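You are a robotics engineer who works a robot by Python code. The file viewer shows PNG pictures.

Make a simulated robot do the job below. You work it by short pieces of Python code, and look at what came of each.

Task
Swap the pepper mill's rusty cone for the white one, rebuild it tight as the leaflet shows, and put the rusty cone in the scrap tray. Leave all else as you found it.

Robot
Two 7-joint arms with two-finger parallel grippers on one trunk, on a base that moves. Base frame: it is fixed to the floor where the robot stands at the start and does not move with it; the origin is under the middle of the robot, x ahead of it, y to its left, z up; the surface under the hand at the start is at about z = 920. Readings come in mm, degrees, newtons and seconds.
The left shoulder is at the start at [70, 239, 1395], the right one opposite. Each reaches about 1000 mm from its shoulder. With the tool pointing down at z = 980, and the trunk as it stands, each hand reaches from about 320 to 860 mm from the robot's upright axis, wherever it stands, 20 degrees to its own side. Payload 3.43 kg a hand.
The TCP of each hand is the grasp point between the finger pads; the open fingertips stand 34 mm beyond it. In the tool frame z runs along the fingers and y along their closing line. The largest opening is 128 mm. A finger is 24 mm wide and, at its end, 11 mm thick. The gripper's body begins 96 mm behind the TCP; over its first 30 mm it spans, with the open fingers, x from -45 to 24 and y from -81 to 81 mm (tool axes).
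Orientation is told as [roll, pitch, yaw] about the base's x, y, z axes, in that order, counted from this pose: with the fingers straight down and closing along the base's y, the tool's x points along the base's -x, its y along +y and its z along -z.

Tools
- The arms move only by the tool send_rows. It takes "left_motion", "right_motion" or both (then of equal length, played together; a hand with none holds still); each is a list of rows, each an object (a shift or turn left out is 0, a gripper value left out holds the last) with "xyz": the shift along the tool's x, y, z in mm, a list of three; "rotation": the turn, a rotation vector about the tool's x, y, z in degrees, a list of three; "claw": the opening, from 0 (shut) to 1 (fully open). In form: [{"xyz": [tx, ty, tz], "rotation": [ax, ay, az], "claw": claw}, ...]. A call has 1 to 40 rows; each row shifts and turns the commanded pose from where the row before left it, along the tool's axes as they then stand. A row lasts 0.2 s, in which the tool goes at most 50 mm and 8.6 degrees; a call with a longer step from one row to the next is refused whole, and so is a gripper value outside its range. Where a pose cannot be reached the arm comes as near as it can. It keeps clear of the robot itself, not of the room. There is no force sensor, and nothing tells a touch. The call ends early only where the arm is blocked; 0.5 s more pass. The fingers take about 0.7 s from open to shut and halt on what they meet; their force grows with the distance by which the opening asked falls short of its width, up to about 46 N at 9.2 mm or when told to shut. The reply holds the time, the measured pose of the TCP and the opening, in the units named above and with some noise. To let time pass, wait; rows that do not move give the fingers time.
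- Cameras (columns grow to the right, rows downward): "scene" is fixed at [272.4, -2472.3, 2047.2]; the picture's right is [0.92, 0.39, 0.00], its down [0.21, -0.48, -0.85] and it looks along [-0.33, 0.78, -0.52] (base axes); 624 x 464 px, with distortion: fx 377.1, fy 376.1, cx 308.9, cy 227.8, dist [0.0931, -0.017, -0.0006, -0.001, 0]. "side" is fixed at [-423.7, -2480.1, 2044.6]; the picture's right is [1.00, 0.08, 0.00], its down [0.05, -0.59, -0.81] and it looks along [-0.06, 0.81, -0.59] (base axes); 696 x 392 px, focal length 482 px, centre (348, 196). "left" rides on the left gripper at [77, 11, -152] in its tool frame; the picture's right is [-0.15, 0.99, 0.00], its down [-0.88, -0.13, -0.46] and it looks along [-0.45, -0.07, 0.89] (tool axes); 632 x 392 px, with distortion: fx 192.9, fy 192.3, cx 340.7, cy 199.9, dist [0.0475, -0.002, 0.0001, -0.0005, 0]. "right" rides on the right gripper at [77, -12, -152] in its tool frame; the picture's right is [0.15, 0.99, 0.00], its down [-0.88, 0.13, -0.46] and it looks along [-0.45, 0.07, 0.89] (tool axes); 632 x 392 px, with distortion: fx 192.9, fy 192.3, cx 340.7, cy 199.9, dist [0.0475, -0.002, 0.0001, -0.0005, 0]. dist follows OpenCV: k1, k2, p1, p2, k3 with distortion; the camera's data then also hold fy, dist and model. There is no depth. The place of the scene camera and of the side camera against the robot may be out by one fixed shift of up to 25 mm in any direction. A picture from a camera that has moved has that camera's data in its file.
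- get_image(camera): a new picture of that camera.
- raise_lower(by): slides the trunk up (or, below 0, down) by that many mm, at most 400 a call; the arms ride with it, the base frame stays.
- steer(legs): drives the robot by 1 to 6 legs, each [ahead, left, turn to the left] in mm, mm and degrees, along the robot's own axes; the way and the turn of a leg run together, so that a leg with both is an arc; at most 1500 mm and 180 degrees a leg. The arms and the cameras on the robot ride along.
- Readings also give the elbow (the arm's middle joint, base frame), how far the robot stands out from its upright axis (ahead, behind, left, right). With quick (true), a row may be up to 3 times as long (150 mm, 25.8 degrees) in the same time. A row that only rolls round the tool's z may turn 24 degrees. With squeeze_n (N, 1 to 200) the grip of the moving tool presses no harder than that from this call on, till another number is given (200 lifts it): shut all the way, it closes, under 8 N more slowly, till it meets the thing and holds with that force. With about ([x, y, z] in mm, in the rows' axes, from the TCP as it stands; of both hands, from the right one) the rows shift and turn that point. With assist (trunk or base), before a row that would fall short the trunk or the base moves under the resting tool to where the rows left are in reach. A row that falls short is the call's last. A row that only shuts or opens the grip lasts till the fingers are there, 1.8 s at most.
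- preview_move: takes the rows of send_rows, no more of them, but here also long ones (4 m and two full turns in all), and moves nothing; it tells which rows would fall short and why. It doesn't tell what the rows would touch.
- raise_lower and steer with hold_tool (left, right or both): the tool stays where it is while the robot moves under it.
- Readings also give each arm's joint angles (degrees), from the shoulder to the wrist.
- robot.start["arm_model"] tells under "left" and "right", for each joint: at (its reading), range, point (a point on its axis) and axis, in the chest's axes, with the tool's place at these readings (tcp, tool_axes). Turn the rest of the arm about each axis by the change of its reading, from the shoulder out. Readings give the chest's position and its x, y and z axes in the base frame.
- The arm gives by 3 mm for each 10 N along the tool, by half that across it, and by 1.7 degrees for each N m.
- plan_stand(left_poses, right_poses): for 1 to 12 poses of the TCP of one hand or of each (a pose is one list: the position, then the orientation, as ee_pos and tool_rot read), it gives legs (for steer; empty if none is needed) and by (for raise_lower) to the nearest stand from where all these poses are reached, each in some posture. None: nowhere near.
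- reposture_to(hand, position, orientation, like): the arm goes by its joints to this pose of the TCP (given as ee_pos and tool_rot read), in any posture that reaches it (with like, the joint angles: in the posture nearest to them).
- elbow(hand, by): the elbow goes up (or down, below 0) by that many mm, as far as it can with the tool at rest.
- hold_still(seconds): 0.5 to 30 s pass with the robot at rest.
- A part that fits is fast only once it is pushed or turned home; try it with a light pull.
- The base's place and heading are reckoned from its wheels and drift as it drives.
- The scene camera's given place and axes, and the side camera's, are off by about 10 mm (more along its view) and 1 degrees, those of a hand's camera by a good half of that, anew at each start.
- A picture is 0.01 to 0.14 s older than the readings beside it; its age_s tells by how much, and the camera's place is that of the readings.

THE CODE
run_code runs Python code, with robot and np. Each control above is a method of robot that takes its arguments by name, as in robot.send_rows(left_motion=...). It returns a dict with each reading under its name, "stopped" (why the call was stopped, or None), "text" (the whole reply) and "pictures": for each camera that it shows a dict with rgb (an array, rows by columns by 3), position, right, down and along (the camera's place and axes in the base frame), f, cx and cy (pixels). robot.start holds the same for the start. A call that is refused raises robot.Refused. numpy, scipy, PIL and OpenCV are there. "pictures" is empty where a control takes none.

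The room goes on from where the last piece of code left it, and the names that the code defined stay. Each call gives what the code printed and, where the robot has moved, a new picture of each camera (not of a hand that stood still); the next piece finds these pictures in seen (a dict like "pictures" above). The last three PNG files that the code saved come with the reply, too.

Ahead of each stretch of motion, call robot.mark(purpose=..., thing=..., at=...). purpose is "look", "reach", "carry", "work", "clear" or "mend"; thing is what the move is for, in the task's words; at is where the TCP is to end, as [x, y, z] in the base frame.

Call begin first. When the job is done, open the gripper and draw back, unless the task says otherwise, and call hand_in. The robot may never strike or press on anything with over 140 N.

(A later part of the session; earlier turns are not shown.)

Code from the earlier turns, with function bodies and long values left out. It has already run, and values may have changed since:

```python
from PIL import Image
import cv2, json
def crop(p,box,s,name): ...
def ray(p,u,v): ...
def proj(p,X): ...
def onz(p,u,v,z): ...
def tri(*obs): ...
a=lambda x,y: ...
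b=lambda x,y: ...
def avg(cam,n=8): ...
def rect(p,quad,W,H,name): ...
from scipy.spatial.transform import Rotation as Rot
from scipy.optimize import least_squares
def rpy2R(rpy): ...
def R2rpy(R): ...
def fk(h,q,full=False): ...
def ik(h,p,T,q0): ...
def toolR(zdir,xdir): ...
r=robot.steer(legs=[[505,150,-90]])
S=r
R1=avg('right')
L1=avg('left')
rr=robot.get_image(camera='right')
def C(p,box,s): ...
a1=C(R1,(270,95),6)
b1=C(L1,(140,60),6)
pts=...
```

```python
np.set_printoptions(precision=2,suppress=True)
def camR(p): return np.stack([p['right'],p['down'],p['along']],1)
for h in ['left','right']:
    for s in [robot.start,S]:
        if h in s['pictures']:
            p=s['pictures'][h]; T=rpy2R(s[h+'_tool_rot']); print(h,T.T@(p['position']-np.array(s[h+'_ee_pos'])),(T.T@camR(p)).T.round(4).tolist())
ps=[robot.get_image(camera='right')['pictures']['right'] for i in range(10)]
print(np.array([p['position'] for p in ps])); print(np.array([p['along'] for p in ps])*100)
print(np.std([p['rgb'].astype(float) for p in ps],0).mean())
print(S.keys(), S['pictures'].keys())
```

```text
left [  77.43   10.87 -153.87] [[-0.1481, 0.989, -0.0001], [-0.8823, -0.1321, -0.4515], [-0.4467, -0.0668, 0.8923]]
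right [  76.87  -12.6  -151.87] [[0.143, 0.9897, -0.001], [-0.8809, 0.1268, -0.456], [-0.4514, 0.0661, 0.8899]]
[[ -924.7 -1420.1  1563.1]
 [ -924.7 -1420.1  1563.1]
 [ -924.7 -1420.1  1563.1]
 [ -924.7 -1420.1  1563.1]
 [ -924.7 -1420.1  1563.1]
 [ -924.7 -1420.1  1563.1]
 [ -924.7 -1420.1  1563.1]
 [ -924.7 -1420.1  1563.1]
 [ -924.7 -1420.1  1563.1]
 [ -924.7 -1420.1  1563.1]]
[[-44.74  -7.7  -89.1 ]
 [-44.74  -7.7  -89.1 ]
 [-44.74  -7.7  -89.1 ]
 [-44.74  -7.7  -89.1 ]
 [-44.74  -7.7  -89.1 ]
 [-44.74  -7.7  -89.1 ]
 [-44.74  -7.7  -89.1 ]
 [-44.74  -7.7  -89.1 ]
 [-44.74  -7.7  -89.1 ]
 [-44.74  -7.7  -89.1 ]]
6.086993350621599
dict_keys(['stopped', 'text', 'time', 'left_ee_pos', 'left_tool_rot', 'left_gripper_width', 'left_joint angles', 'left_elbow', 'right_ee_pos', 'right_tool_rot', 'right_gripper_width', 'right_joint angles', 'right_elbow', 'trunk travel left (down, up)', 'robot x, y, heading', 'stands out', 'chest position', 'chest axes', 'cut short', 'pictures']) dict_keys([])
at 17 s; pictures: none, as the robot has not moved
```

```python
def mount(h):
    t=np.array([77,11.5 if h=='left' else -11.5,-152.]); al=-t/np.linalg.norm(t)
    ri=np.array([-t[1],t[0],0]); ri/=np.linalg.norm(ri)
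    return t,np.stack([ri,np.cross(al,ri),al],1)
def tcp_from(p,h):
    t,Rm=mount(h); U,_,Vt=np.linalg.svd(camR(p)); T=(U@Vt)@Rm.T
    return p['position']-T@t,T
def now(h): return tcp_from(robot.get_image(camera=h)['pictures'][h],h)
CMD={h:list(now(h))+[1.0] for h in ['left','right']}
for h in CMD: print(CMD[h][0],R2rpy(CMD[h][1]),S[h+'_ee_pos'],S[h+'_tool_rot'])
def down(az):  # fingers down, tool x (camera side) at azimuth az
    return toolR([0,0,-1],[np.cos(np.radians(az)),np.sin(np.radians(az)),0])
def W(p=None,R=None,w=None,v=40,a=8.0,n=None): return dict(p=p,R=R,w=w,v=v,a=a,n=n)
def plan(h,wps):
    p,R,c=CMD[h]; p=p.copy(); rows=[]
    for w in wps:
        p1=p if w['p'] is None else np.array(w['p'],float); R1_=R if w['R'] is None else w['R']
        c1=c if w['w'] is None else float(np.clip(w['w']/128.,0,1))
        rv=Rot.from_matrix(R.T@R1_).as_rotvec()
        n=max(1,int(np.ceil(max(np.linalg.norm(p1-p)/w['v'],np.degrees(np.linalg.norm(rv))/w['a'])-1e-6)),w['n'] or 1)
        dR=Rot.from_rotvec(rv/n).as_matrix(); dp=(p1-p)/n; c0=c
        for i in range(n):
            row={'xyz':(R.T@dp).tolist(),'rotation':np.degrees(rv/n).tolist()}
            if w['w'] is not None: row['claw']=c0+(c1-c0)*(i+1)/n
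            rows.append(row); R=R@dR
        p=p1.copy(); R=R1_; c=c1
    return rows,[p,R,c]
LOG=[]
def report(r,hs=('left','right')):
    print('t',r['time'],'stopped',r['stopped'],{k:r[k] for k in r if k not in S and k not in('pictures',)}, r.get('cut short',''))
    for h in hs:
        p,T=now(h); e=np.degrees(Rot.from_matrix(T@CMD[h][1].T).as_rotvec())
        print(h,'cam-tcp',p,'read',r[h+'_ee_pos'],'err',p-CMD[h][0],'rot',e,'w',r[h+'_gripper_width'],'q',r[h+'_joint angles'])
def go(left=None,right=None,preview=False,quiet=False,**kw):
    global LAST
    pl={h:plan(h,w) for h,w in (('left',left),('right',right)) if w}
    n=max(len(v[0]) for v in pl.values())
    args={h+'_motion':v[0]+[{'xyz':[0,0,0]}]*(n-len(v[0])) for h,v in pl.items()}
    if preview:
        print(n,robot.preview_move(**args)['text']); return
    assert n<=40,n
    r=robot.send_rows(**args,**kw); LAST=r
    for h,v in pl.items(): CMD[h]=v[1]
    LOG.append((r['time'],{h:[np.copy(x) for x in CMD[h]] for h in CMD},r['text']))
    if not quiet: report(r,list(pl))
    return r
M=np.array([-1054,-1542,0.]); U=np.array([np.cos(np.radians(116)),np.sin(np.radians(116)),0]); N=np.array([U[1],-U[0],0]); Z=np.array([0,0,1.])
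dL=U*np.cos(np.radians(20))-Z*np.sin(np.radians(20)); RL=toolR(dL,Z)
pre=M-75*U+905*Z-85*dL
lw=[W(pre+[0,-30,70],RL,a=7),W(pre,v=25)]
rw=[W([-1050,-1535,1150],down(0),v=22)]
go(lw,rw,preview=True)
```

```text
[-1109.6  -1834.62  1374.87] [  -0.02    0.18 -178.53] [-1109.4, -1834.5, 1375.2] [0.0, 0.2, -178.5]
[-1001.11 -1433.26  1410.94] [   0.06    0.13 -178.88] [-1003.3, -1432.7, 1409.7] [0.1, 0.2, -178.8]
23 every row is in reach
at 17 s; pictures: scene, side
```

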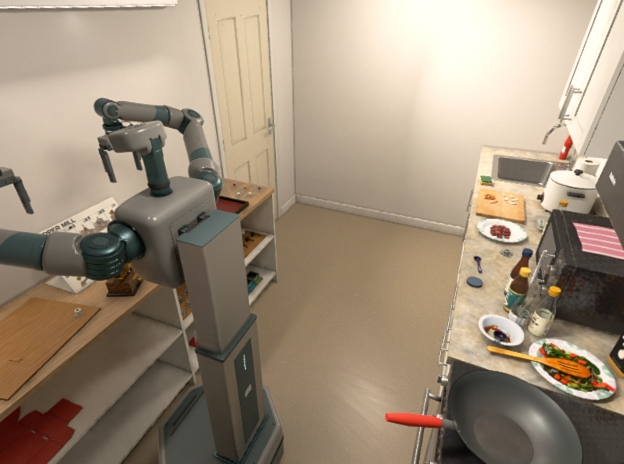

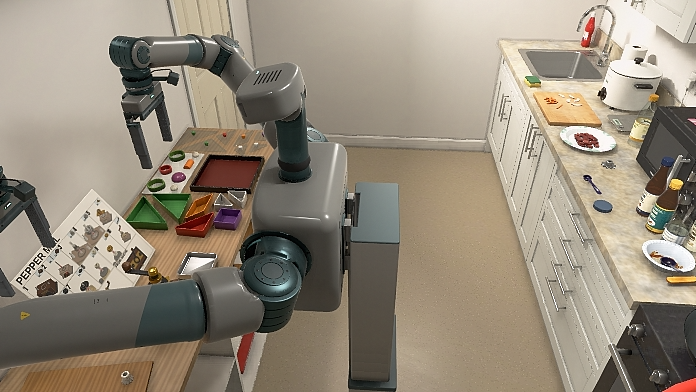

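```python
robot.mark(purpose="reach",thing="pepper mill box and cap nut",at=[-1050,-1535,1150])
r=go(lw,rw)
R2=avg('right',12); L2=avg('left',12)
crop(R2,(240,60,450,270),6,'a.png')
crop(L2,(220,20,460,230),5,'b.png')
```

```text
t 23.1 stopped None {"left joints allow a turn about the tool's z of": [360.0, -60.0], "right joints allow a turn about the tool's z of": [90.0, -250.0]} 
left cam-tcp [ -986.41 -1681.29   934.61] read [-985.4, -1681.8, 934.7] err [-0.3  -0.09  0.53] rot [-0.08  0.08  0.08] w 128.2 q [10.2, 37.2, -52.2, 114.4, 55.4, -21.8, 152.8]
right cam-tcp [-1047.12 -1537.52  1149.32] read [-1048.5, -1536.2, 1148.9] err [ 2.88 -2.52 -0.68] rot [ 0.03 -0.06  0.14] w 128.2 q [93.0, 36.1, -95.1, 118.9, 90.4, -85.9, 83.8]
at 23 s; pictures: scene, right, left, side, a.png, b.png
```

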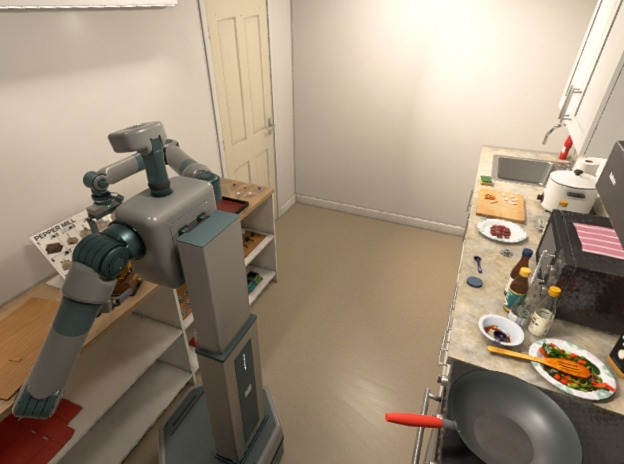

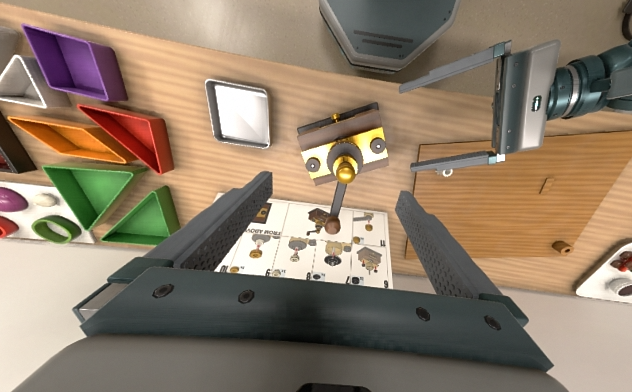

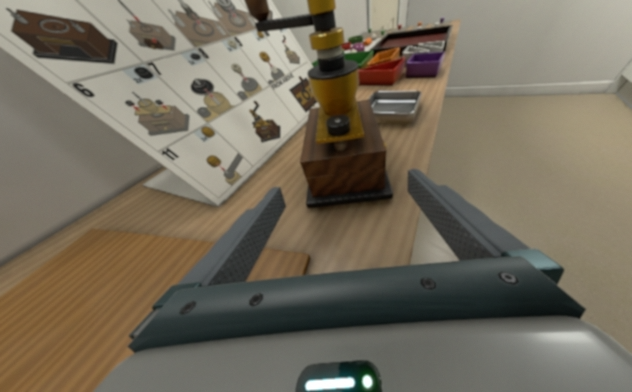

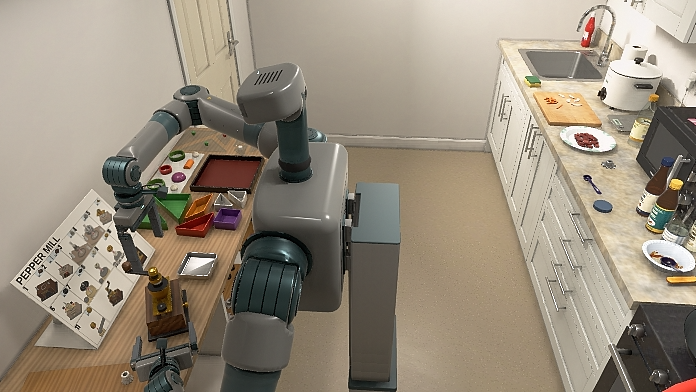

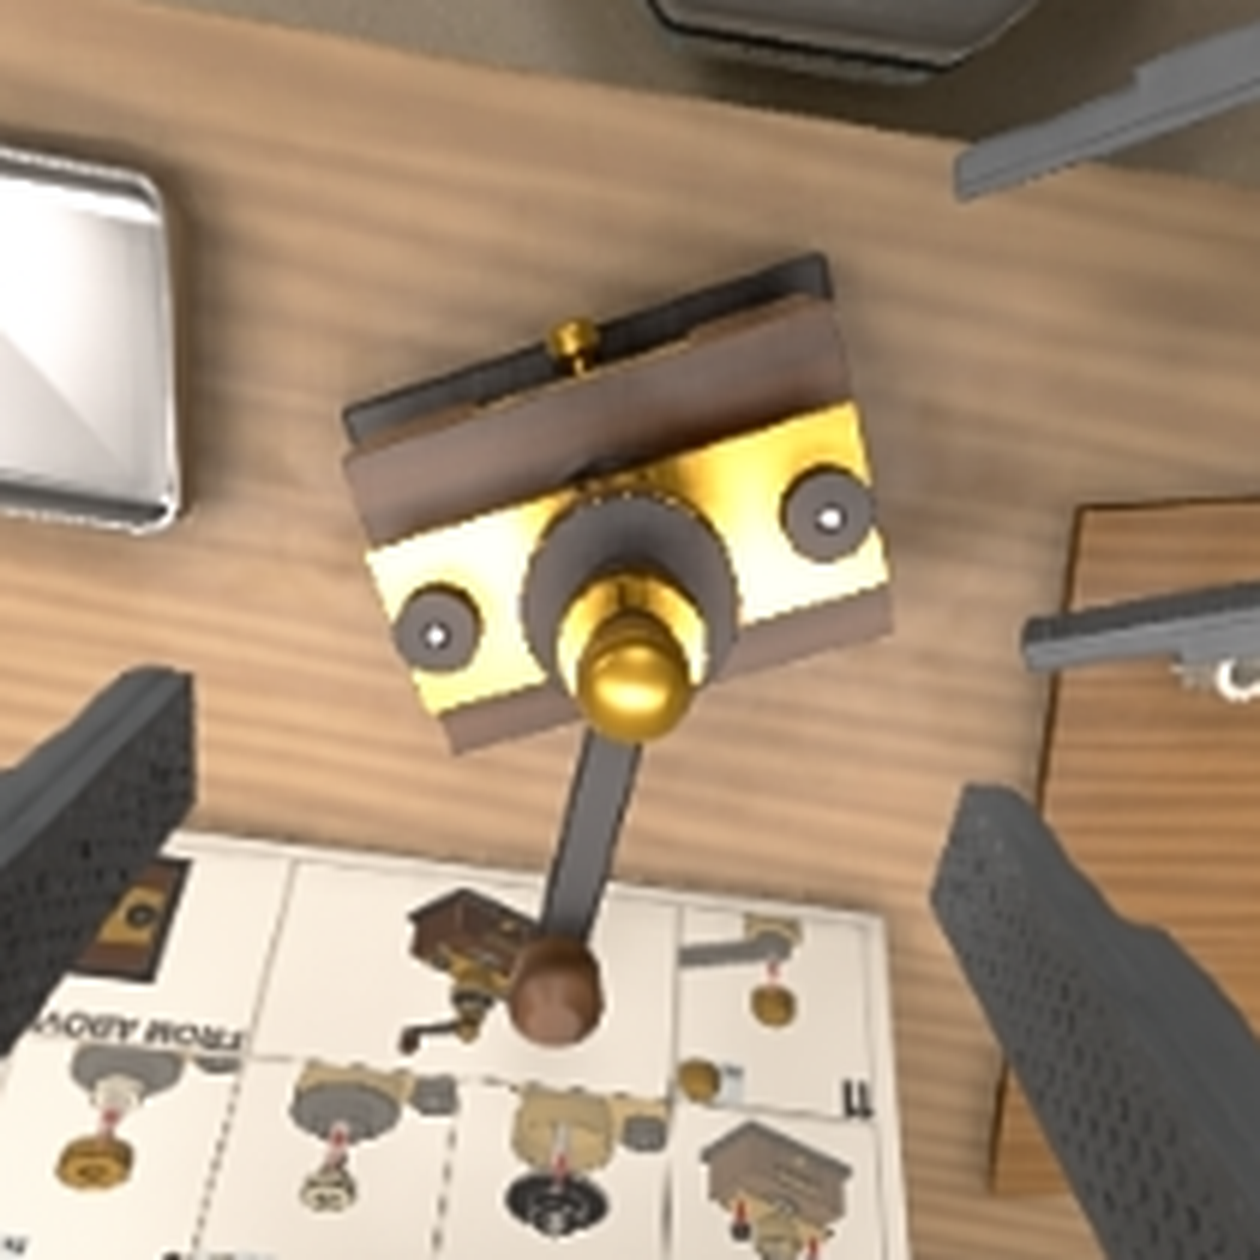

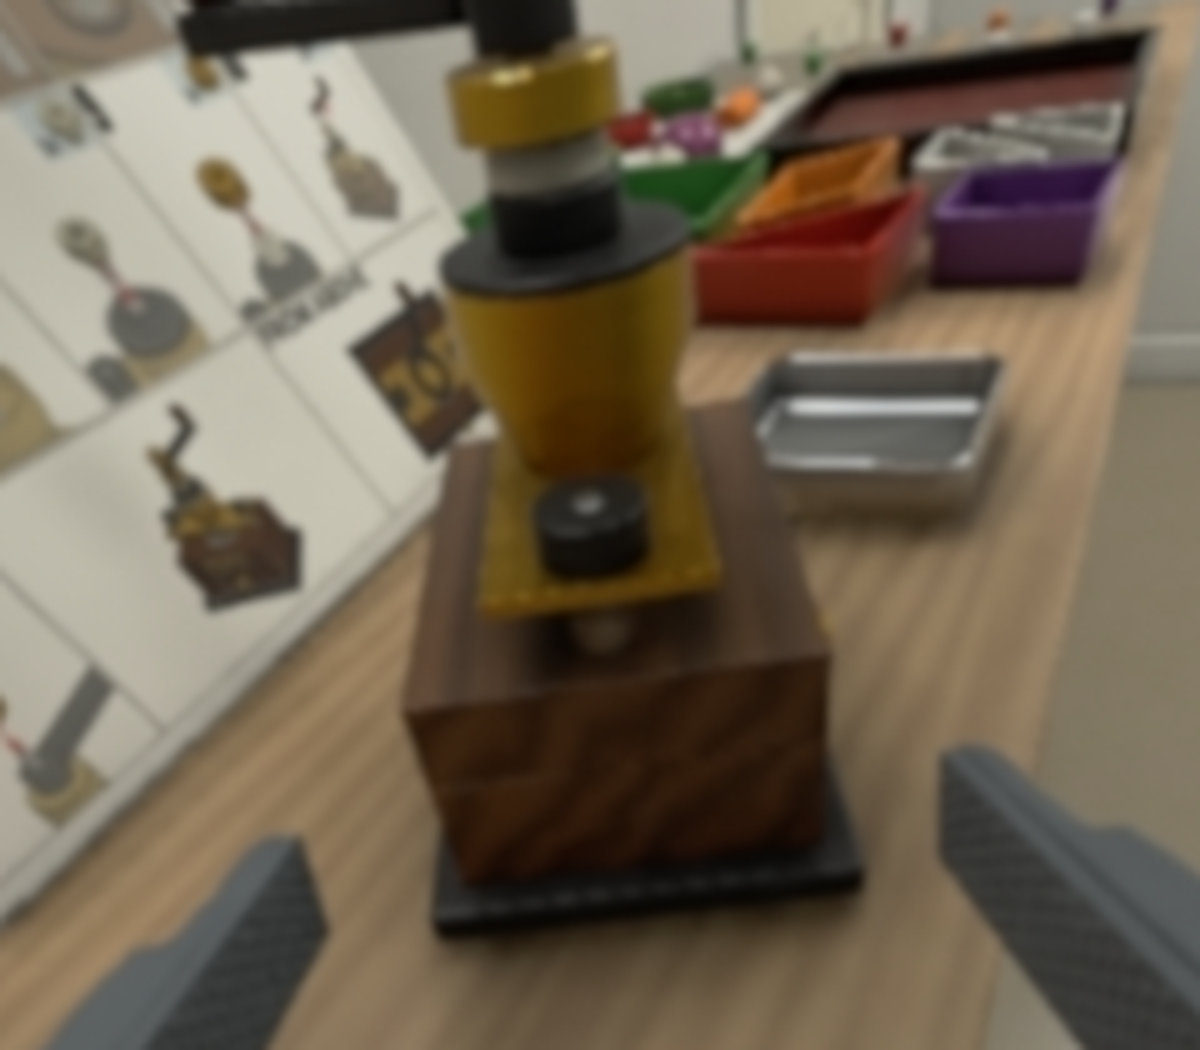

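```python
print(r['text'])
a2=C(R2,(240,60),6); b2=C(L2,(220,20),5)
def loc(X): X=np.array(X)-M; return np.array([X@U,X@N,X[2]])
for k,obs in {'stud_L':[a2(829,518),b2(589,502),a1(736,330)],'stud_R':[a2(436,635),a1(511,391)],
 'plateFL':[a2(856,400),b2(720,571)],'plateBL':[a2(888,582),b2(480,600)],'boxBL':[a2(892,630),b2(404,712)],'boxFL':[a2(833,307),b2(829,652)],'baseFL':[a2(826,252),b2(862,868)],
 'cap':[a2(634,688),a1(648,408)],'knob':[a2(556,994),a1(597,578)],'board':[a2(1078,507),(L2,309,254.5)]}.items():
    X,e=tri(*obs); print(k,X,loc(X),e)
for k,(uv,z) in {'boxFR':((341,460),933),'boxBR':((454,755),933),'boxBL':((892,630),933),'boxFL':((833,307),933),'baseFR':((341,414),862),'baseFL':((826,252),862)}.items(): print(k,loc(onz(*a2(*uv),z)))
crop(L2,(230,0,400,150),7,'b.png')
def rectw(p,quad,Wd,H,name):
    quad=np.array(quad,float); s,t=np.meshgrid(np.linspace(0,1,Wd),np.linspace(0,1,H))
    X=quad[0]+s[...,None]*(quad[1]-quad[0])+t[...,None]*(quad[3]-quad[0])
    uv=proj(p,X.reshape(-1,3)).reshape(H,Wd,2).astype(np.float32)
    o=cv2.remap(p['rgb'],uv[...,0],uv[...,1],cv2.INTER_LANCZOS4)
    if name: Image.fromarray(o).save(name)
    return o
BL=np.array([-1210,-1685,859.]);BR=np.array([-1215,-1260,859.]);UPV=np.array([-163,0,250.])
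LEAF=[BL+UPV,BR+UPV,BR,BL]
rectw(L2,LEAF,1275,900,'a.png');rectw(R2,LEAF,1275,900,'c.png');
```

```text
time: 23.1
left_ee_pos: [-985.4, -1681.8, 934.7]
left_tool_rot: [-0.6, 69.9, -64.5]
left_gripper_width: 128.2
left_joint angles: [10.2, 37.2, -52.2, 114.4, 55.4, -21.8, 152.8]
left_elbow: [-674.1, -2143.1, 1044.2]
right_ee_pos: [-1048.5, -1536.2, 1148.9]
right_tool_rot: [0.0, 0.0, -179.8]
right_gripper_width: 128.2
right_joint angles: [93.0, 36.1, -95.1, 118.9, 90.4, -85.9, 83.8]
right_elbow: [-976.6, -1205.9, 1412.6]
left joints allow a turn about the tool's z of: [360.0, -60.0]
right joints allow a turn about the tool's z of: [90.0, -250.0]
trunk travel left (down, up): [-875.0, 65.0]
robot x, y, heading: [-529.9, -1659.3, -178.8]
stands out: [560.0, 299.0, 562.0, 535.0]
chest position: [-536.3, -1662.9, 1395.1]
chest axes: [[-0.9997, -0.0225, -0.0032], [0.0225, -0.9997, -0.0001], [-0.0032, -0.0002, 1.0]]
stud_L [-1026.19 -1597.36   964.58] [-61.95   0.72 964.58] [2.2, 4.1, 1.9]
stud_R [-1077.03 -1490.96   969.28] [ 55.97   1.67 969.28] [0.6, 0.6]
plateFL [ -994.81 -1599.87   952.05] [-77.97  27.83 952.05] [2.9, 2.9]
plateBL [-1043.02 -1621.31   953.32] [-76.09 -24.89 953.32] [3.2, 3.2]
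boxBL [-1063.87 -1633.59   928.78] [-77.99 -49.03 928.78] [2.9, 2.9]
boxFL [ -972.92 -1592.05   929.34] [-80.53  50.94 929.34] [3.2, 3.2]
baseFL [ -959.58 -1597.28   867.08] [-91.08  60.63 867.08] [1.9, 1.9]
cap [-1054.2  -1543.97  1053.31] [  -1.68   -1.05 1053.31] [1.9, 1.9]
knob [-1133.66 -1537.7   1063.88] [  38.78  -69.72 1063.88] [0.2, 0.2]
board [-1027.86 -1710.26   858.61] [-162.69  -50.27  858.61] [1.7, 1.7]
boxFR [ 72.16  51.68 933.  ]
boxBR [ 74.22 -49.29 933.  ]
boxBL [-77.65 -50.63 933.  ]
boxFL [-79.2   48.21 933.  ]
baseFR [ 84.02  60.16 862.  ]
baseFL [-91.35  58.54 862.  ]
at 23 s; pictures: b.png, a.png, c.png
```

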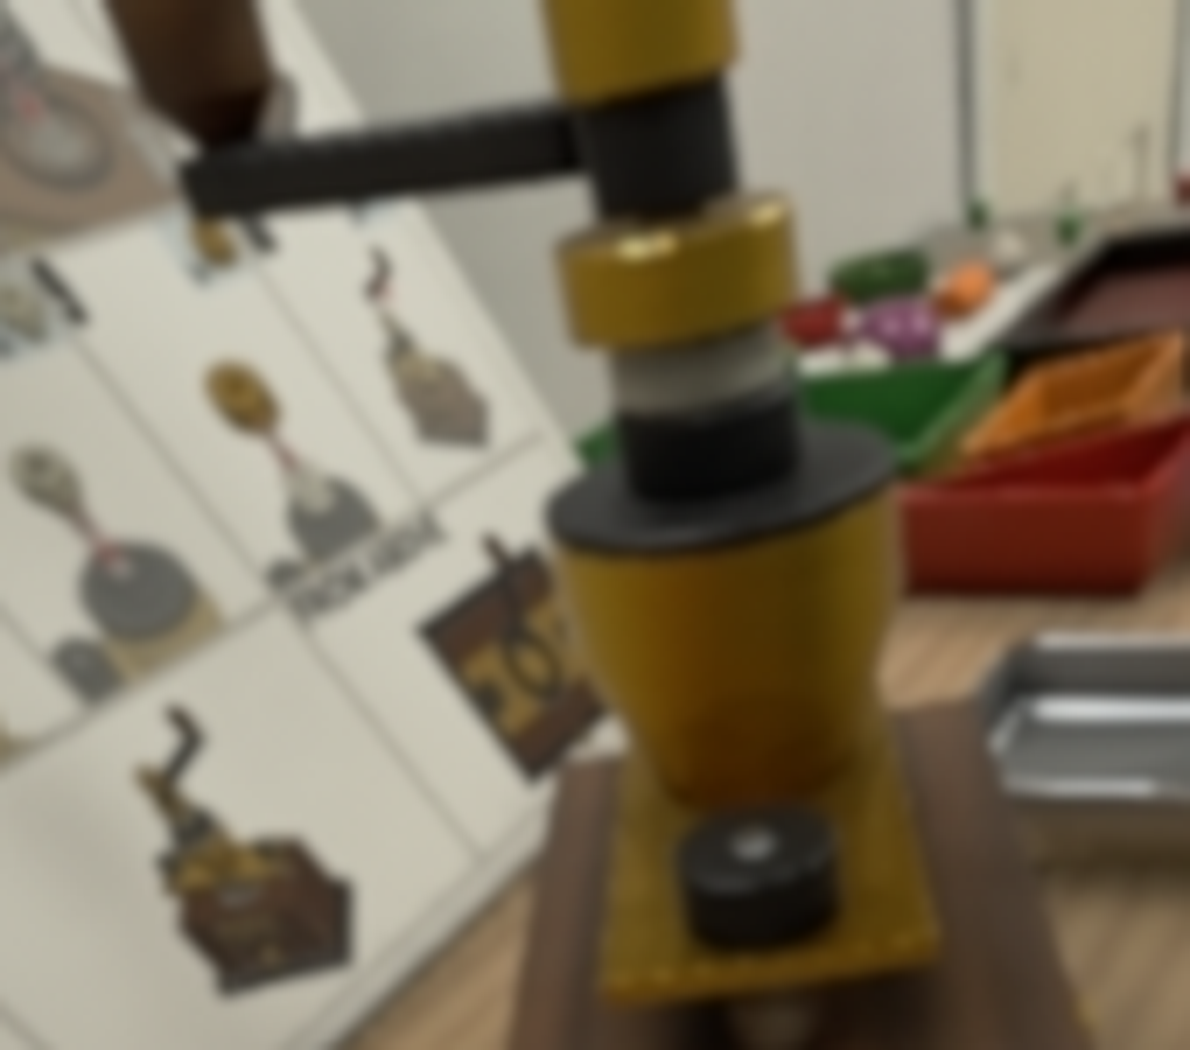

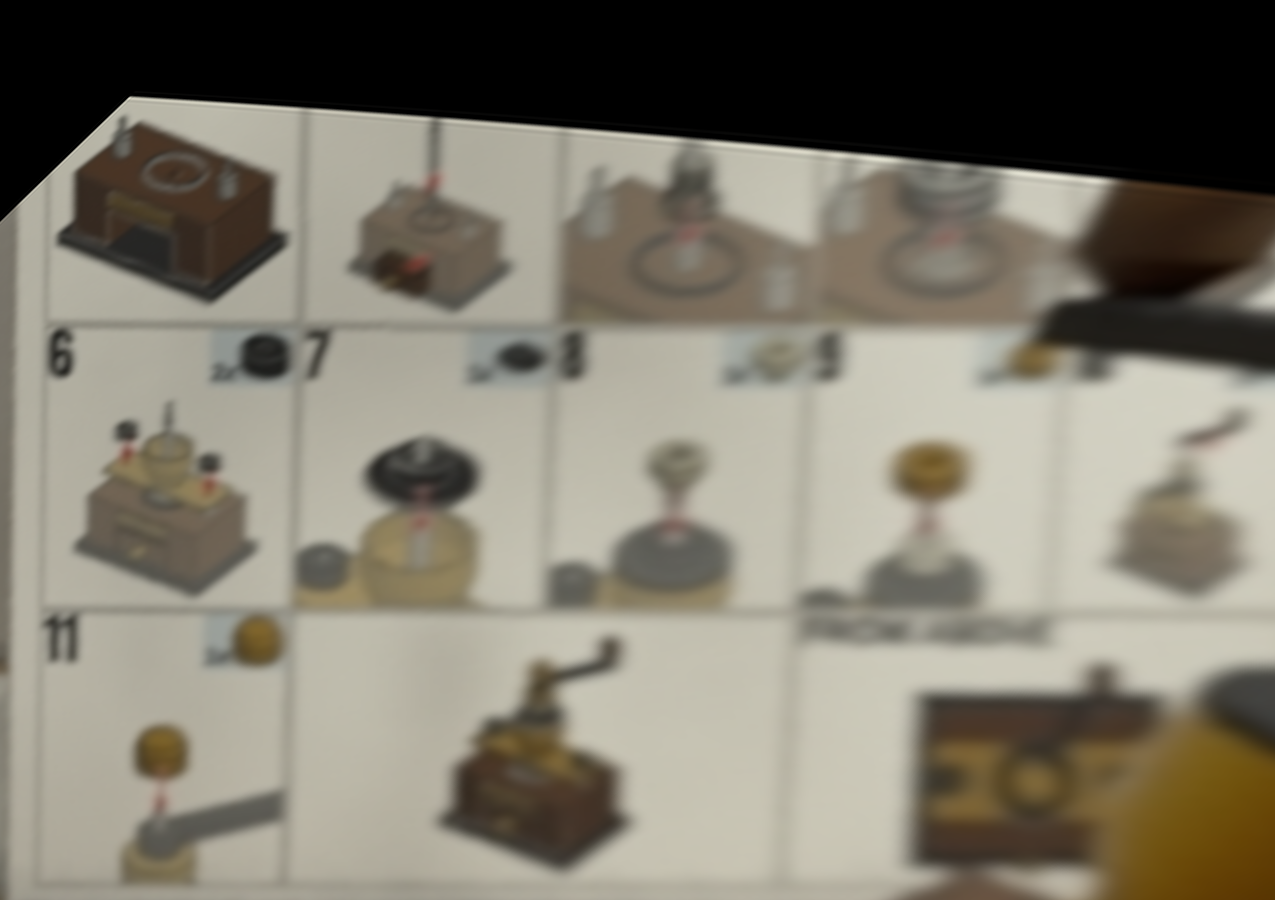

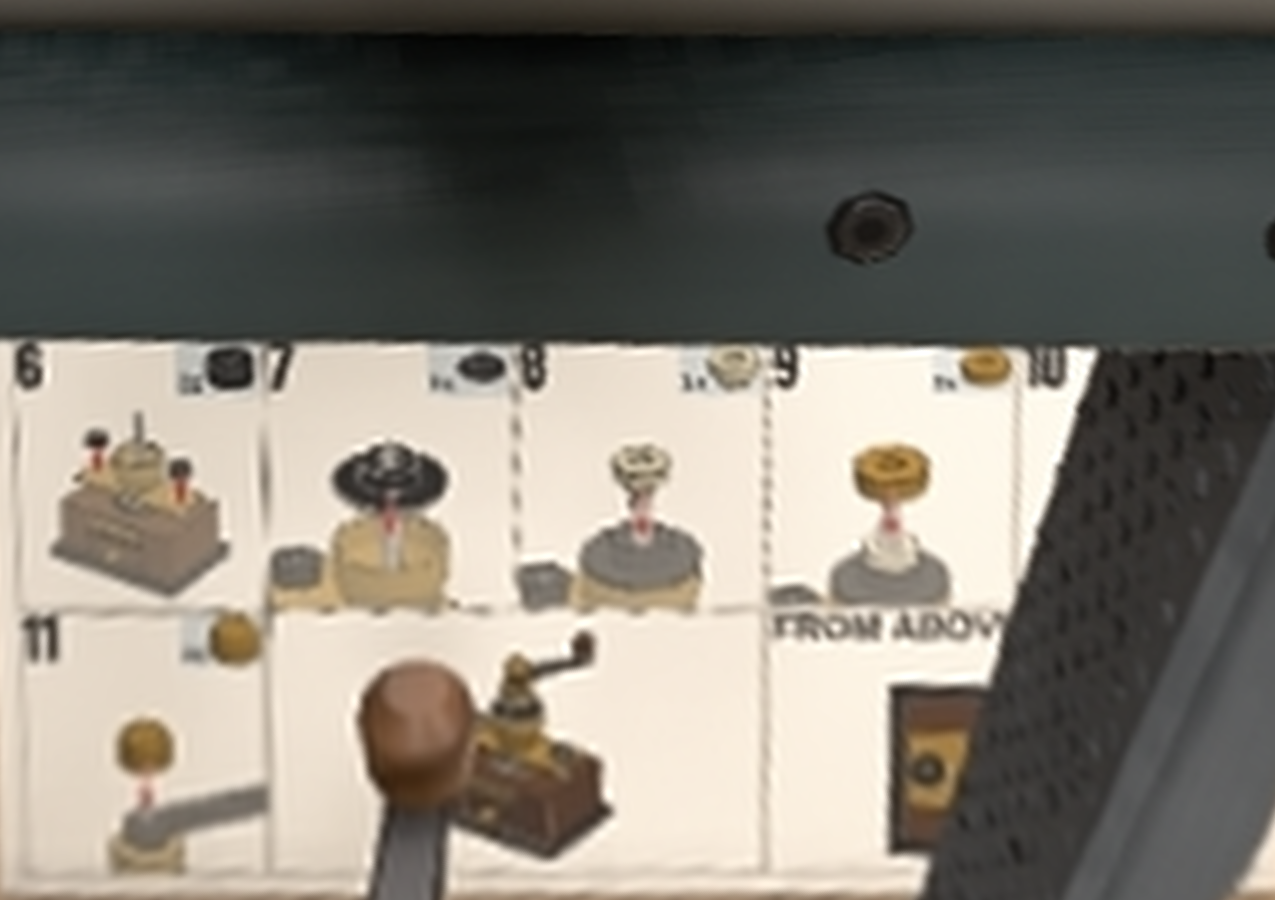

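```python
from PIL import ImageDraw
def view(p,box,s,name=None,pts=None,lines=None,gain=1,gamma=1):
    rgb=p['rgb'].astype(float)
    if gamma!=1 or gain!=1: rgb=255*(rgb*gain/255)**gamma
    im=Image.fromarray(np.clip(rgb,0,255).astype(np.uint8)).crop(box); im=im.resize((im.width*s,im.height*s),Image.BICUBIC); d=ImageDraw.Draw(im)
    f=lambda uv:((uv[0]+.5-box[0])*s,(uv[1]+.5-box[1])*s)
    if pts is not None:
        for uv in np.atleast_2d(proj(p,pts)):
            x,y=f(uv); d.line([x-5,y,x+5,y],fill=(255,0,0)); d.line([x,y-5,x,y+5],fill=(255,0,0))
    for L in (lines or []):
        d.line([f(uv) for uv in proj(p,L)],fill=(0,255,0),width=1)
    if name: im.save(name)
    return im
for P,h,nm in ((R2,'right','a.png'),(L2,'left','b.png')):
    p,T=tcp_from(P,h)
    Ls=[[p+T@np.array(v) for v in [(12,s*64,-96),(12,s*64,34),(-12,s*64,34),(-12,s*64,-96)]] for s in(-1,1)]
    view(P,(170,150,520,300),4,nm,lines=Ls,pts=[p,p+T@[0,0,34]],gamma=.7)
view(R2,(390,20,600,190),6,'c.png')
```

```text
at 23 s; pictures: a.png, b.png, c.png
```

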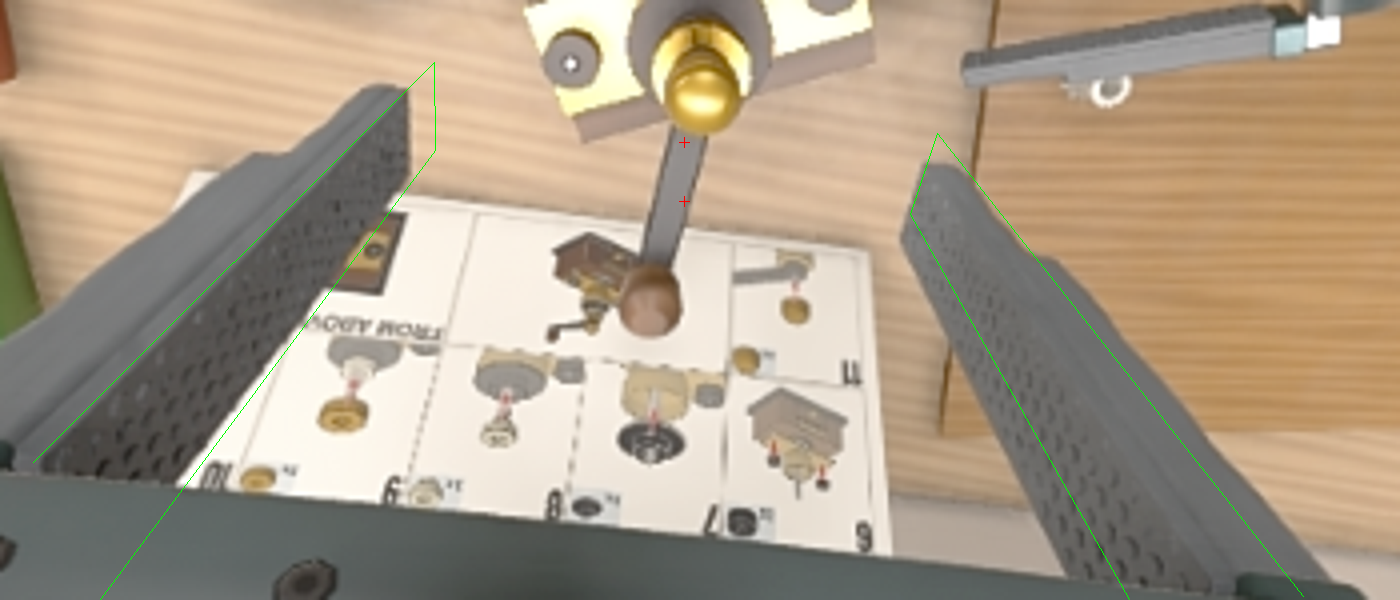

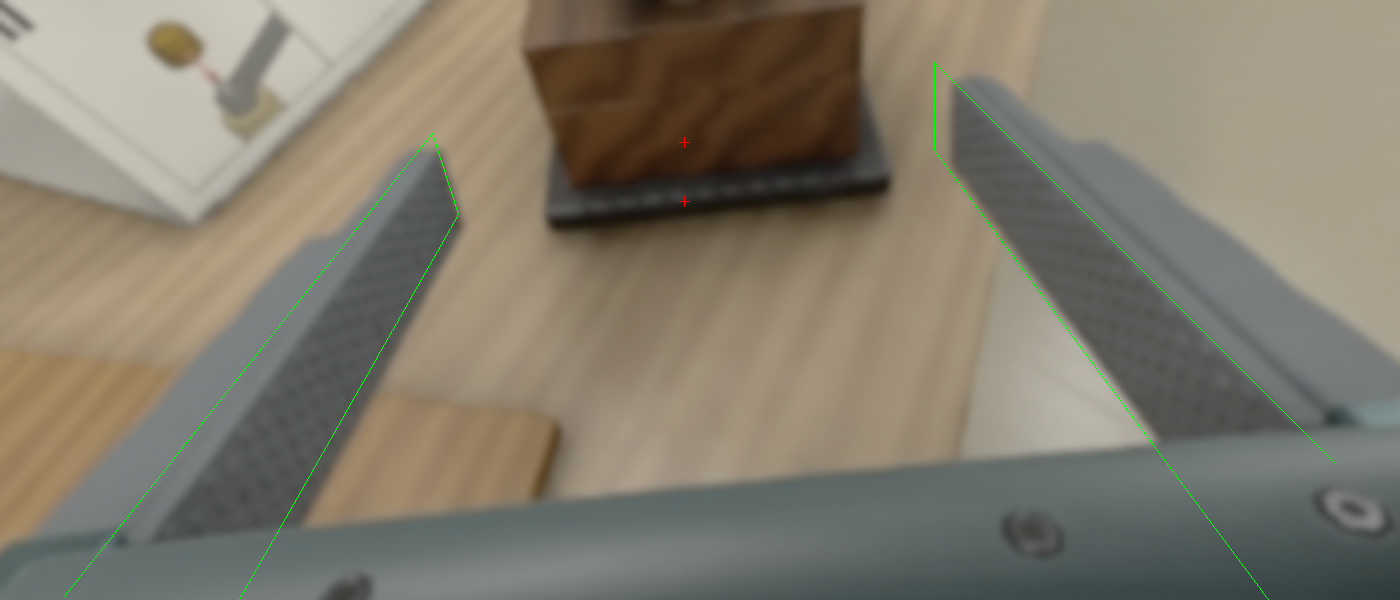

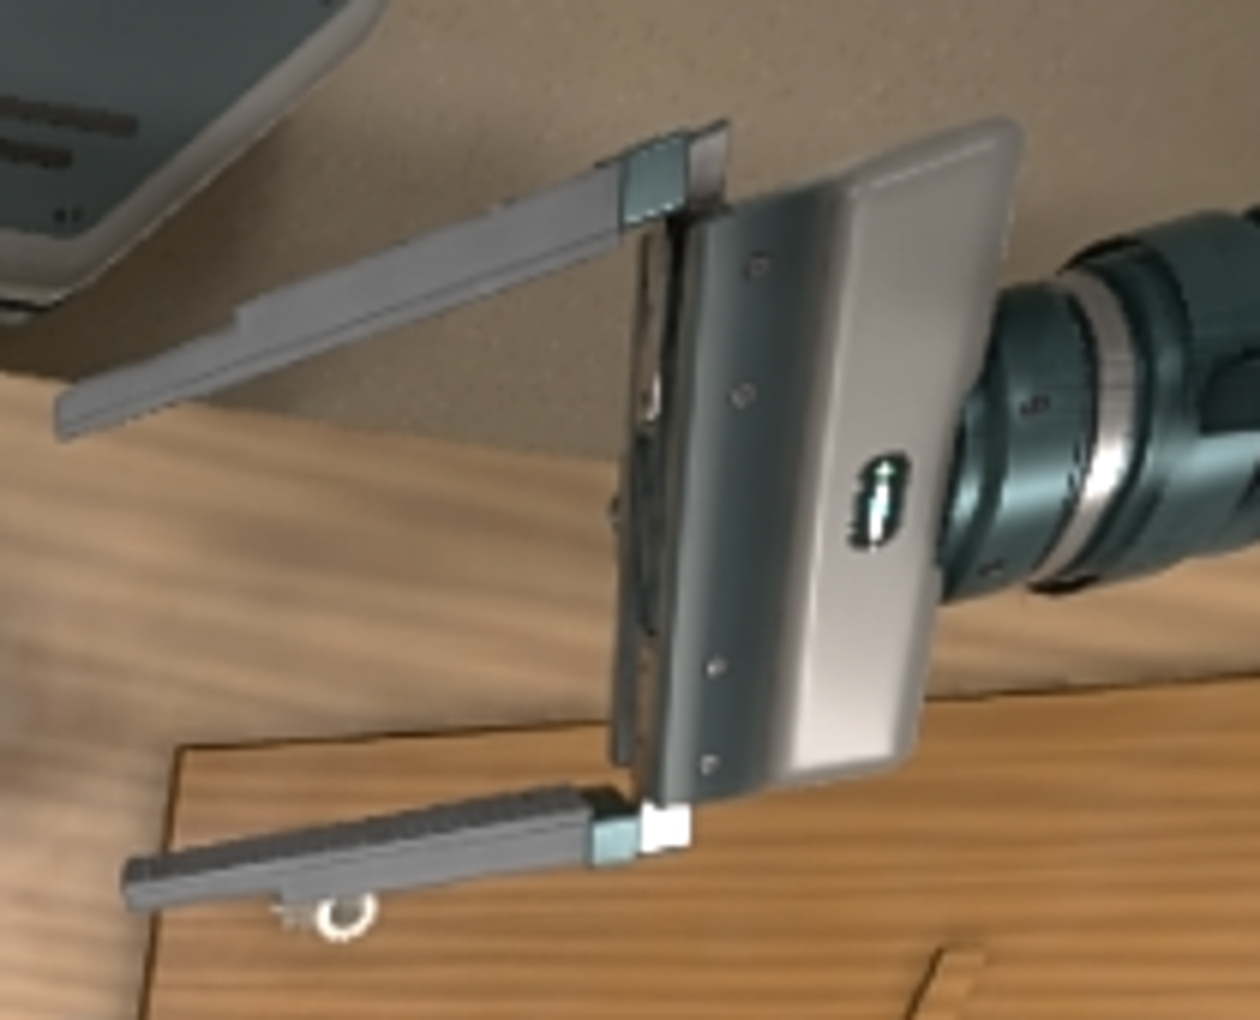

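```python
def two(P,b1,b2,s,name,**k):
    i1=view(P,b1,s,**k); i2=view(P,b2,s,**k); im=Image.new('RGB',(i1.width+i2.width,max(i1.height,i2.height))); im.paste(i1,(0,0)); im.paste(i2,(i1.width,0)); im.save(name)
two(R2,(170,160,280,305),(390,160,500,305),7,'a.png',gain=1.6,gamma=.9)
two(L2,(185,160,295,305),(400,160,510,305),7,'b.png',gain=1.6,gamma=.9)
```

```text
at 23 s; pictures: a.png, b.png
```

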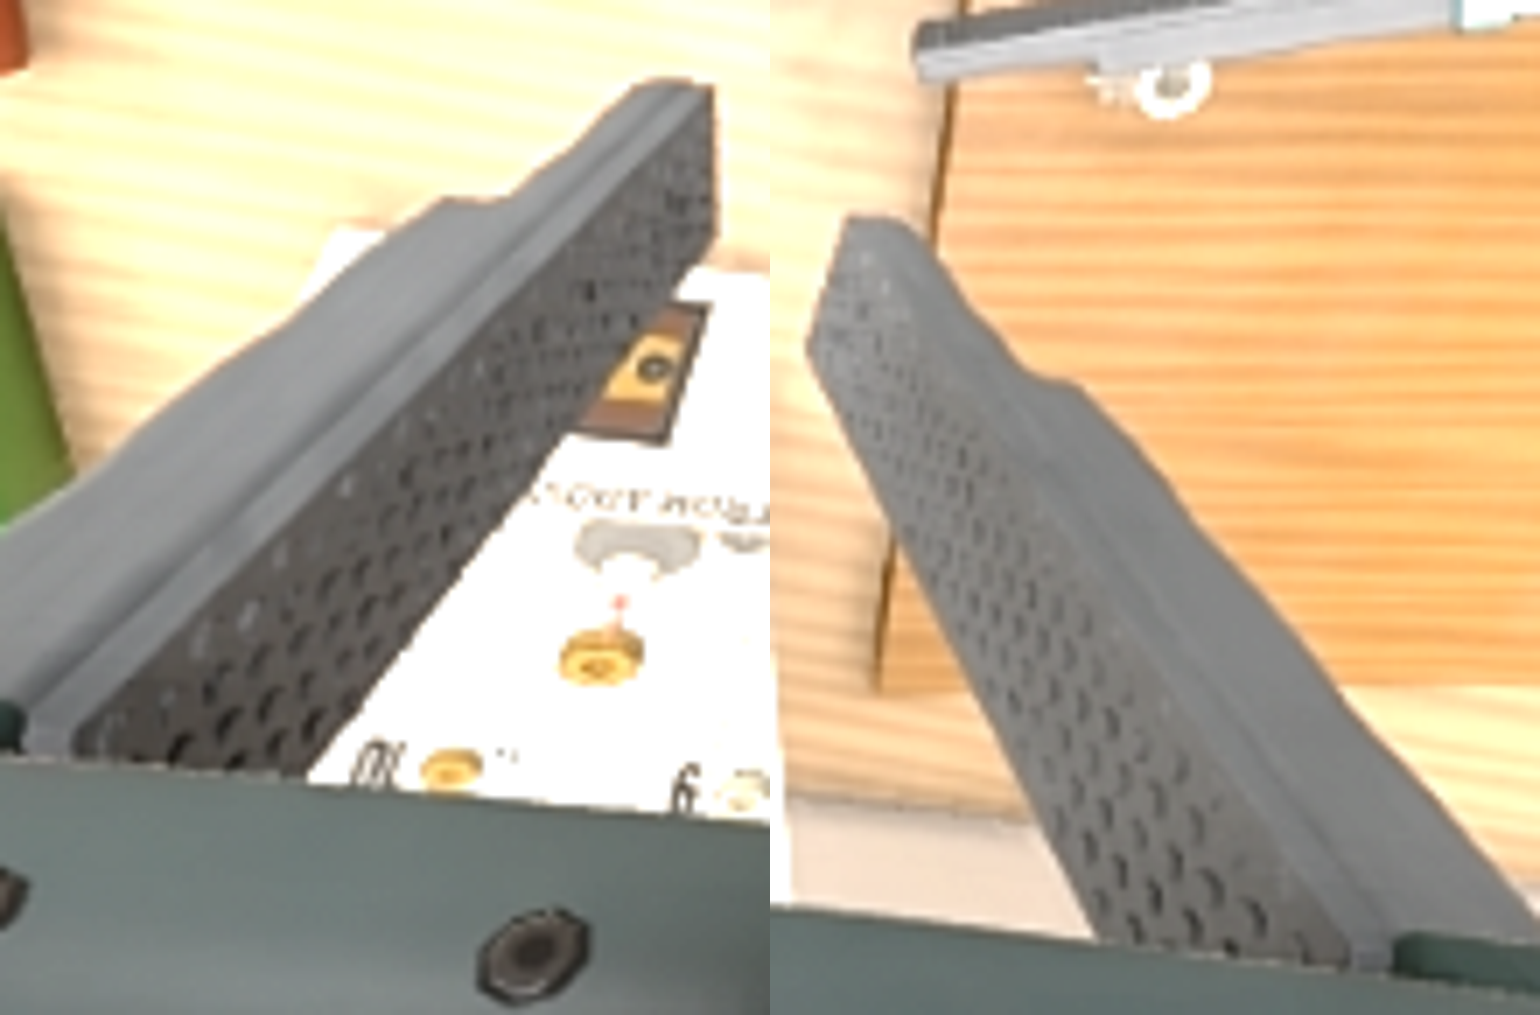

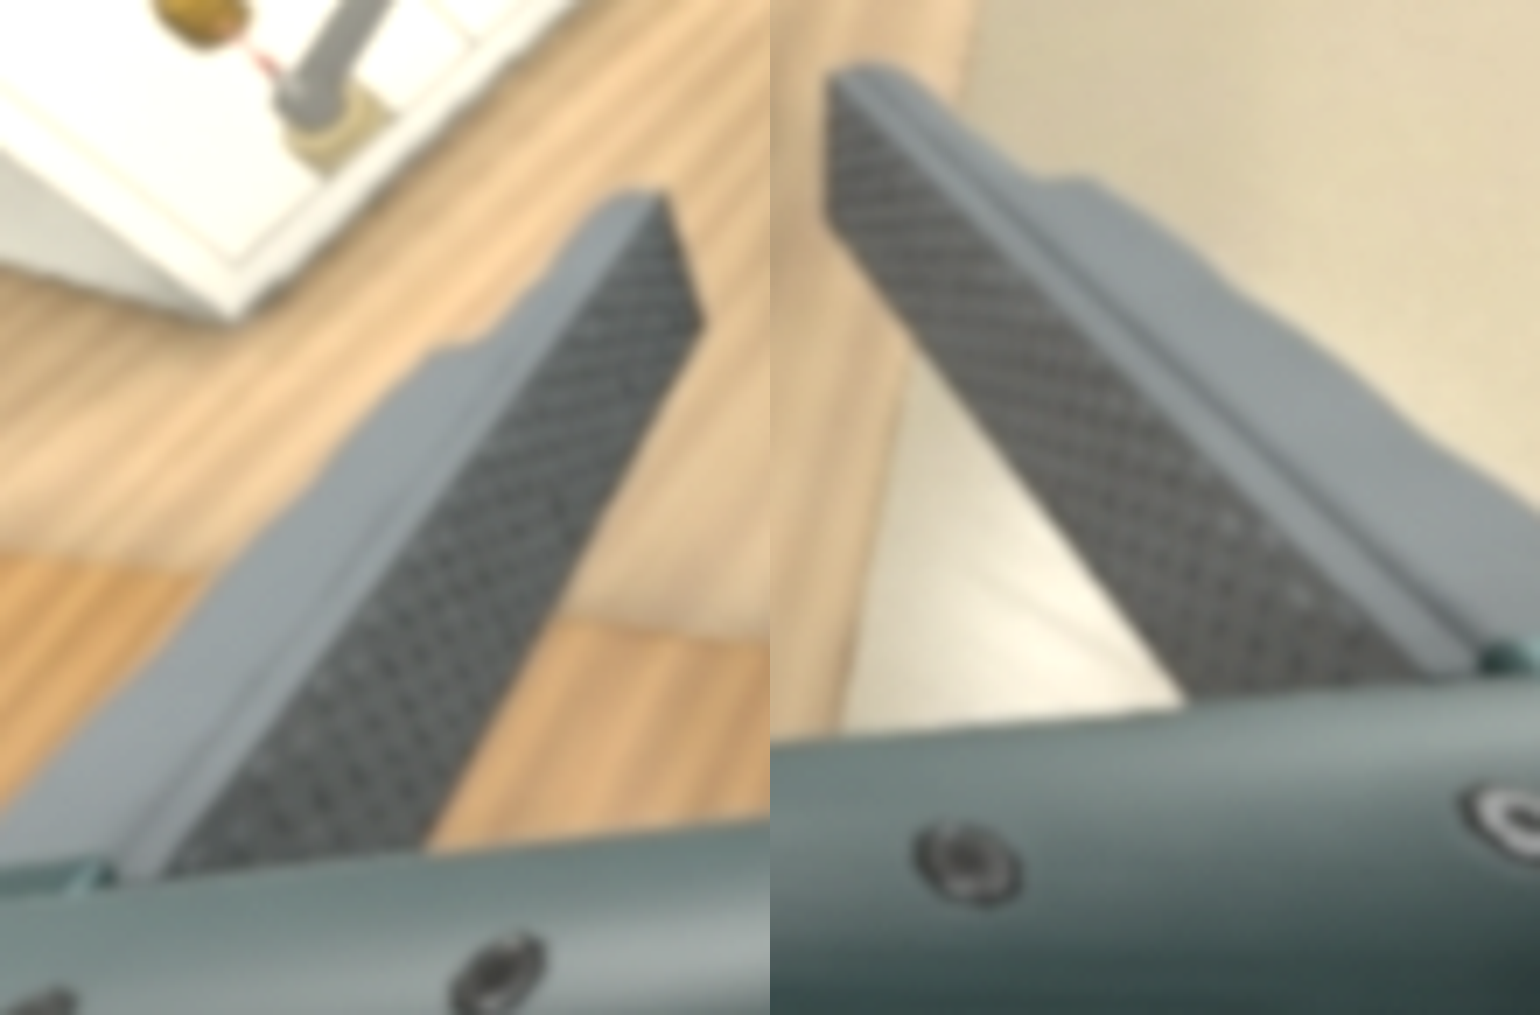

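```python
def pan(o1,o2): return lambda x,y:np.array([(o1[0]+x/7 if x<770 else o2[0]+(x-770)/7)-.5,o1[1]+y/7-.5])
fr=pan((170,160),(390,160)); fl=pan((185,160),(400,160))
FO={'right':dict(c=[(1,-1,fr(712,87)),(-1,-1,fr(717,238)),(1,1,fr(848,217)),(-1,1,fr(806,346))],e=[(1,-1,fr(90,728)),(-1,-1,fr(308,775)),(1,1,fr(1345,935)),(-1,1,fr(1098,937))]),
'left':dict(c=[(1,-1,fl(664,192)),(-1,-1,fl(706,322)),(1,1,fl(828,76)),(-1,1,fl(827,220))],e=[(1,-1,fl(160,878)),(-1,-1,fl(425,850)),(1,1,fl(1425,675)),(-1,1,fl(1186,705))])}
INTR={k:R2[k] for k in('f','fy','cx','cy','dist')}
def mcam(h,d,p=np.zeros(3),T=np.eye(3)):
    t,Rm=mount(h); t=t+d[:3]; Rm=Rot.from_rotvec(np.radians(d[3:6])).as_matrix()@Rm; Rw=T@Rm
    return dict(INTR,position=p+T@t,right=Rw[:,0],down=Rw[:,1],along=Rw[:,2])
def fres(h,d,hw,zt,hy=64.1):
    c=mcam(h,d); res=[]
    for sx,sy,uv in FO[h]['c']: res+=list(proj(c,[sx*hw,sy*hy,zt])-uv)
    for sx,sy,uv in FO[h]['e']:
        q=proj(c,[[sx*hw,sy*hy,z] for z in np.linspace(-95,-30,66)]); res.append(np.interp(uv[1],q[::-1,1],q[::-1,0])-uv[0])
    return np.array(res)
def f(x): return np.r_[fres('right',x[:6],x[12],x[13])/.4,fres('left',x[6:12],x[12],x[13])/.4,x[:3]/3.5,x[3:6]/.4,x[6:9]/3.5,x[9:12]/.4,(x[12]-12)/1,(x[13]-34)/1]
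s=least_squares(f,np.r_[np.zeros(12),12,34]); print(s.x,s.fun[:24]*.4)
D={'right':s.x[:6],'left':s.x[6:12]}
def cal(P,h):
    p,T=tcp_from(P,h); return dict(mcam(h,D[h],p,T),rgb=P['rgb'],tcp=p,T=T,raw=P,h=h)
a1=C(cal(R1,'right'),(270,95),6); b1=C(cal(L1,'left'),(140,60),6);a2=C(cal(R2,'right'),(240,60),6); b2=C(cal(L2,'left'),(220,20),5)
for k,obs in {'stud_L':[a2(829,518),b2(589,502),a1(736,330),b1(648,302)],'stud_R':[a2(436,635),a1(511,391)],
 'plateFL':[a2(856,400),b2(720,571)],'plateBL':[a2(888,582),b2(480,600)],'boxBL':[a2(892,630),b2(404,712)],'boxFL':[a2(833,307),b2(829,652)],'baseFL':[a2(826,252),b2(862,868)],
 'cap':[a2(634,688),a1(648,408),b1(428,402)],'knob':[a2(556,994),a1(597,578),b1(495,617)],'board':[a2(1078,507),(cal(L2,'left'),309,254.5)]}.items():
    X,e=tri(*obs); print(k,X,loc(X),e)
```

```text
[ 5.18  3.22  7.07 -0.2  -0.14 -0.14  2.57 -3.23  4.35  0.09  0.01 -0.55
 11.32 33.07] [ 0.26  0.21 -0.14 -0.31 -0.09 -0.26 -0.32  0.46 -0.3   0.41 -0.33  0.6
  0.14 -0.19  0.16  0.56  0.02 -0.35 -0.3   0.1  -0.04 -0.08 -0.22  0.38]
stud_L [-1023.28 -1600.41   968.31] [-65.97   2.   968.31] [1.4, 0.5, 1.1, 2.2]
stud_R [-1071.91 -1496.03   966.05] [ 49.17   4.05 966.05] [0.2, 0.2]
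plateFL [ -993.3  -1603.04   957.01] [-81.47  27.8  957.01] [1.2, 1.2]
plateBL [-1039.38 -1624.55   958.01] [-80.6  -23.05 958.01] [0.5, 0.5]
boxBL [-1059.19 -1636.5    934.61] [-82.66 -46.09 934.61] [0.4, 0.4]
boxFL [ -972.25 -1595.05   935.33] [-83.52  50.22 935.33] [0.9, 0.9]
baseFL [ -959.22 -1599.98   875.67] [-93.66  59.76 875.67] [1.8, 1.8]
cap [-1048.65 -1547.04  1054.69] [  -6.88    2.6  1054.69] [1.5, 2.4, 2.6]
knob [-1129.   -1541.92  1059.84] [  32.95  -67.37 1059.84] [1.3, 0.8, 2.0]
board [-1023.73 -1709.59   869.18] [-163.9   -46.26  869.18] [1.3, 1.3]
at 23 s; pictures: none, as the robot has not moved
```

```python
M=np.array([-1048.7,-1547.5,0.]); ang=115.3
U=np.array([np.cos(np.radians(ang)),np.sin(np.radians(ang)),0]); N=np.array([U[1],-U[0],0])
def L3(u,n,z): return M+u*U+n*N+z*Z
pit=np.radians(5); dL=U*np.cos(pit)-Z*np.sin(pit); RL=toolR(dL,Z)
hold=L3(-72,0,920)
lw=[W(hold-45*dL+2*Z,RL,a=4,v=20),W(hold,v=12)]
rw=[W(L3(0,0,1115),down(-76),w=48,a=8.5)]
go(lw,rw,preview=True)
robot.mark(purpose="reach",thing="pepper mill box and cap nut",at=L3(0,0,1115).round().tolist())
r=go(lw,rw)
print(r['left_elbow'])
R3=avg('right',12); L3_=avg('left',12)
view(R3,(230,80,450,280),6,'a.png'); view(L3_,(200,0,490,270),4,'b.png');
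```

```text
9 every row is in reach
t 25.6 stopped None {"left joints allow a turn about the tool's z of": [360.0, -20.0], "right joints allow a turn about the tool's z of": [10.0, -330.0]} 
left cam-tcp [-1018.22 -1613.38   920.72] read [-1018.3, -1613.3, 920.6] err [-0.29 -0.79  0.72] rot [-0.11 -0.14  0.1 ] w 128.2 q [37.3, 32.9, -93.5, 97.3, 71.5, 20.2, 149.6]
right cam-tcp [-1047.13 -1548.83  1115.81] read [-1050.1, -1547.6, 1115.8] err [ 1.57 -1.33  0.81] rot [ 0.    0.01 -0.08] w 48.1 q [89.5, 34.4, -96.4, 118.2, 86.3, -84.3, 161.3]
[-819.1, -2113.0, 1094.7]
at 26 s; pictures: scene, right, left, side, a.png, b.png
```

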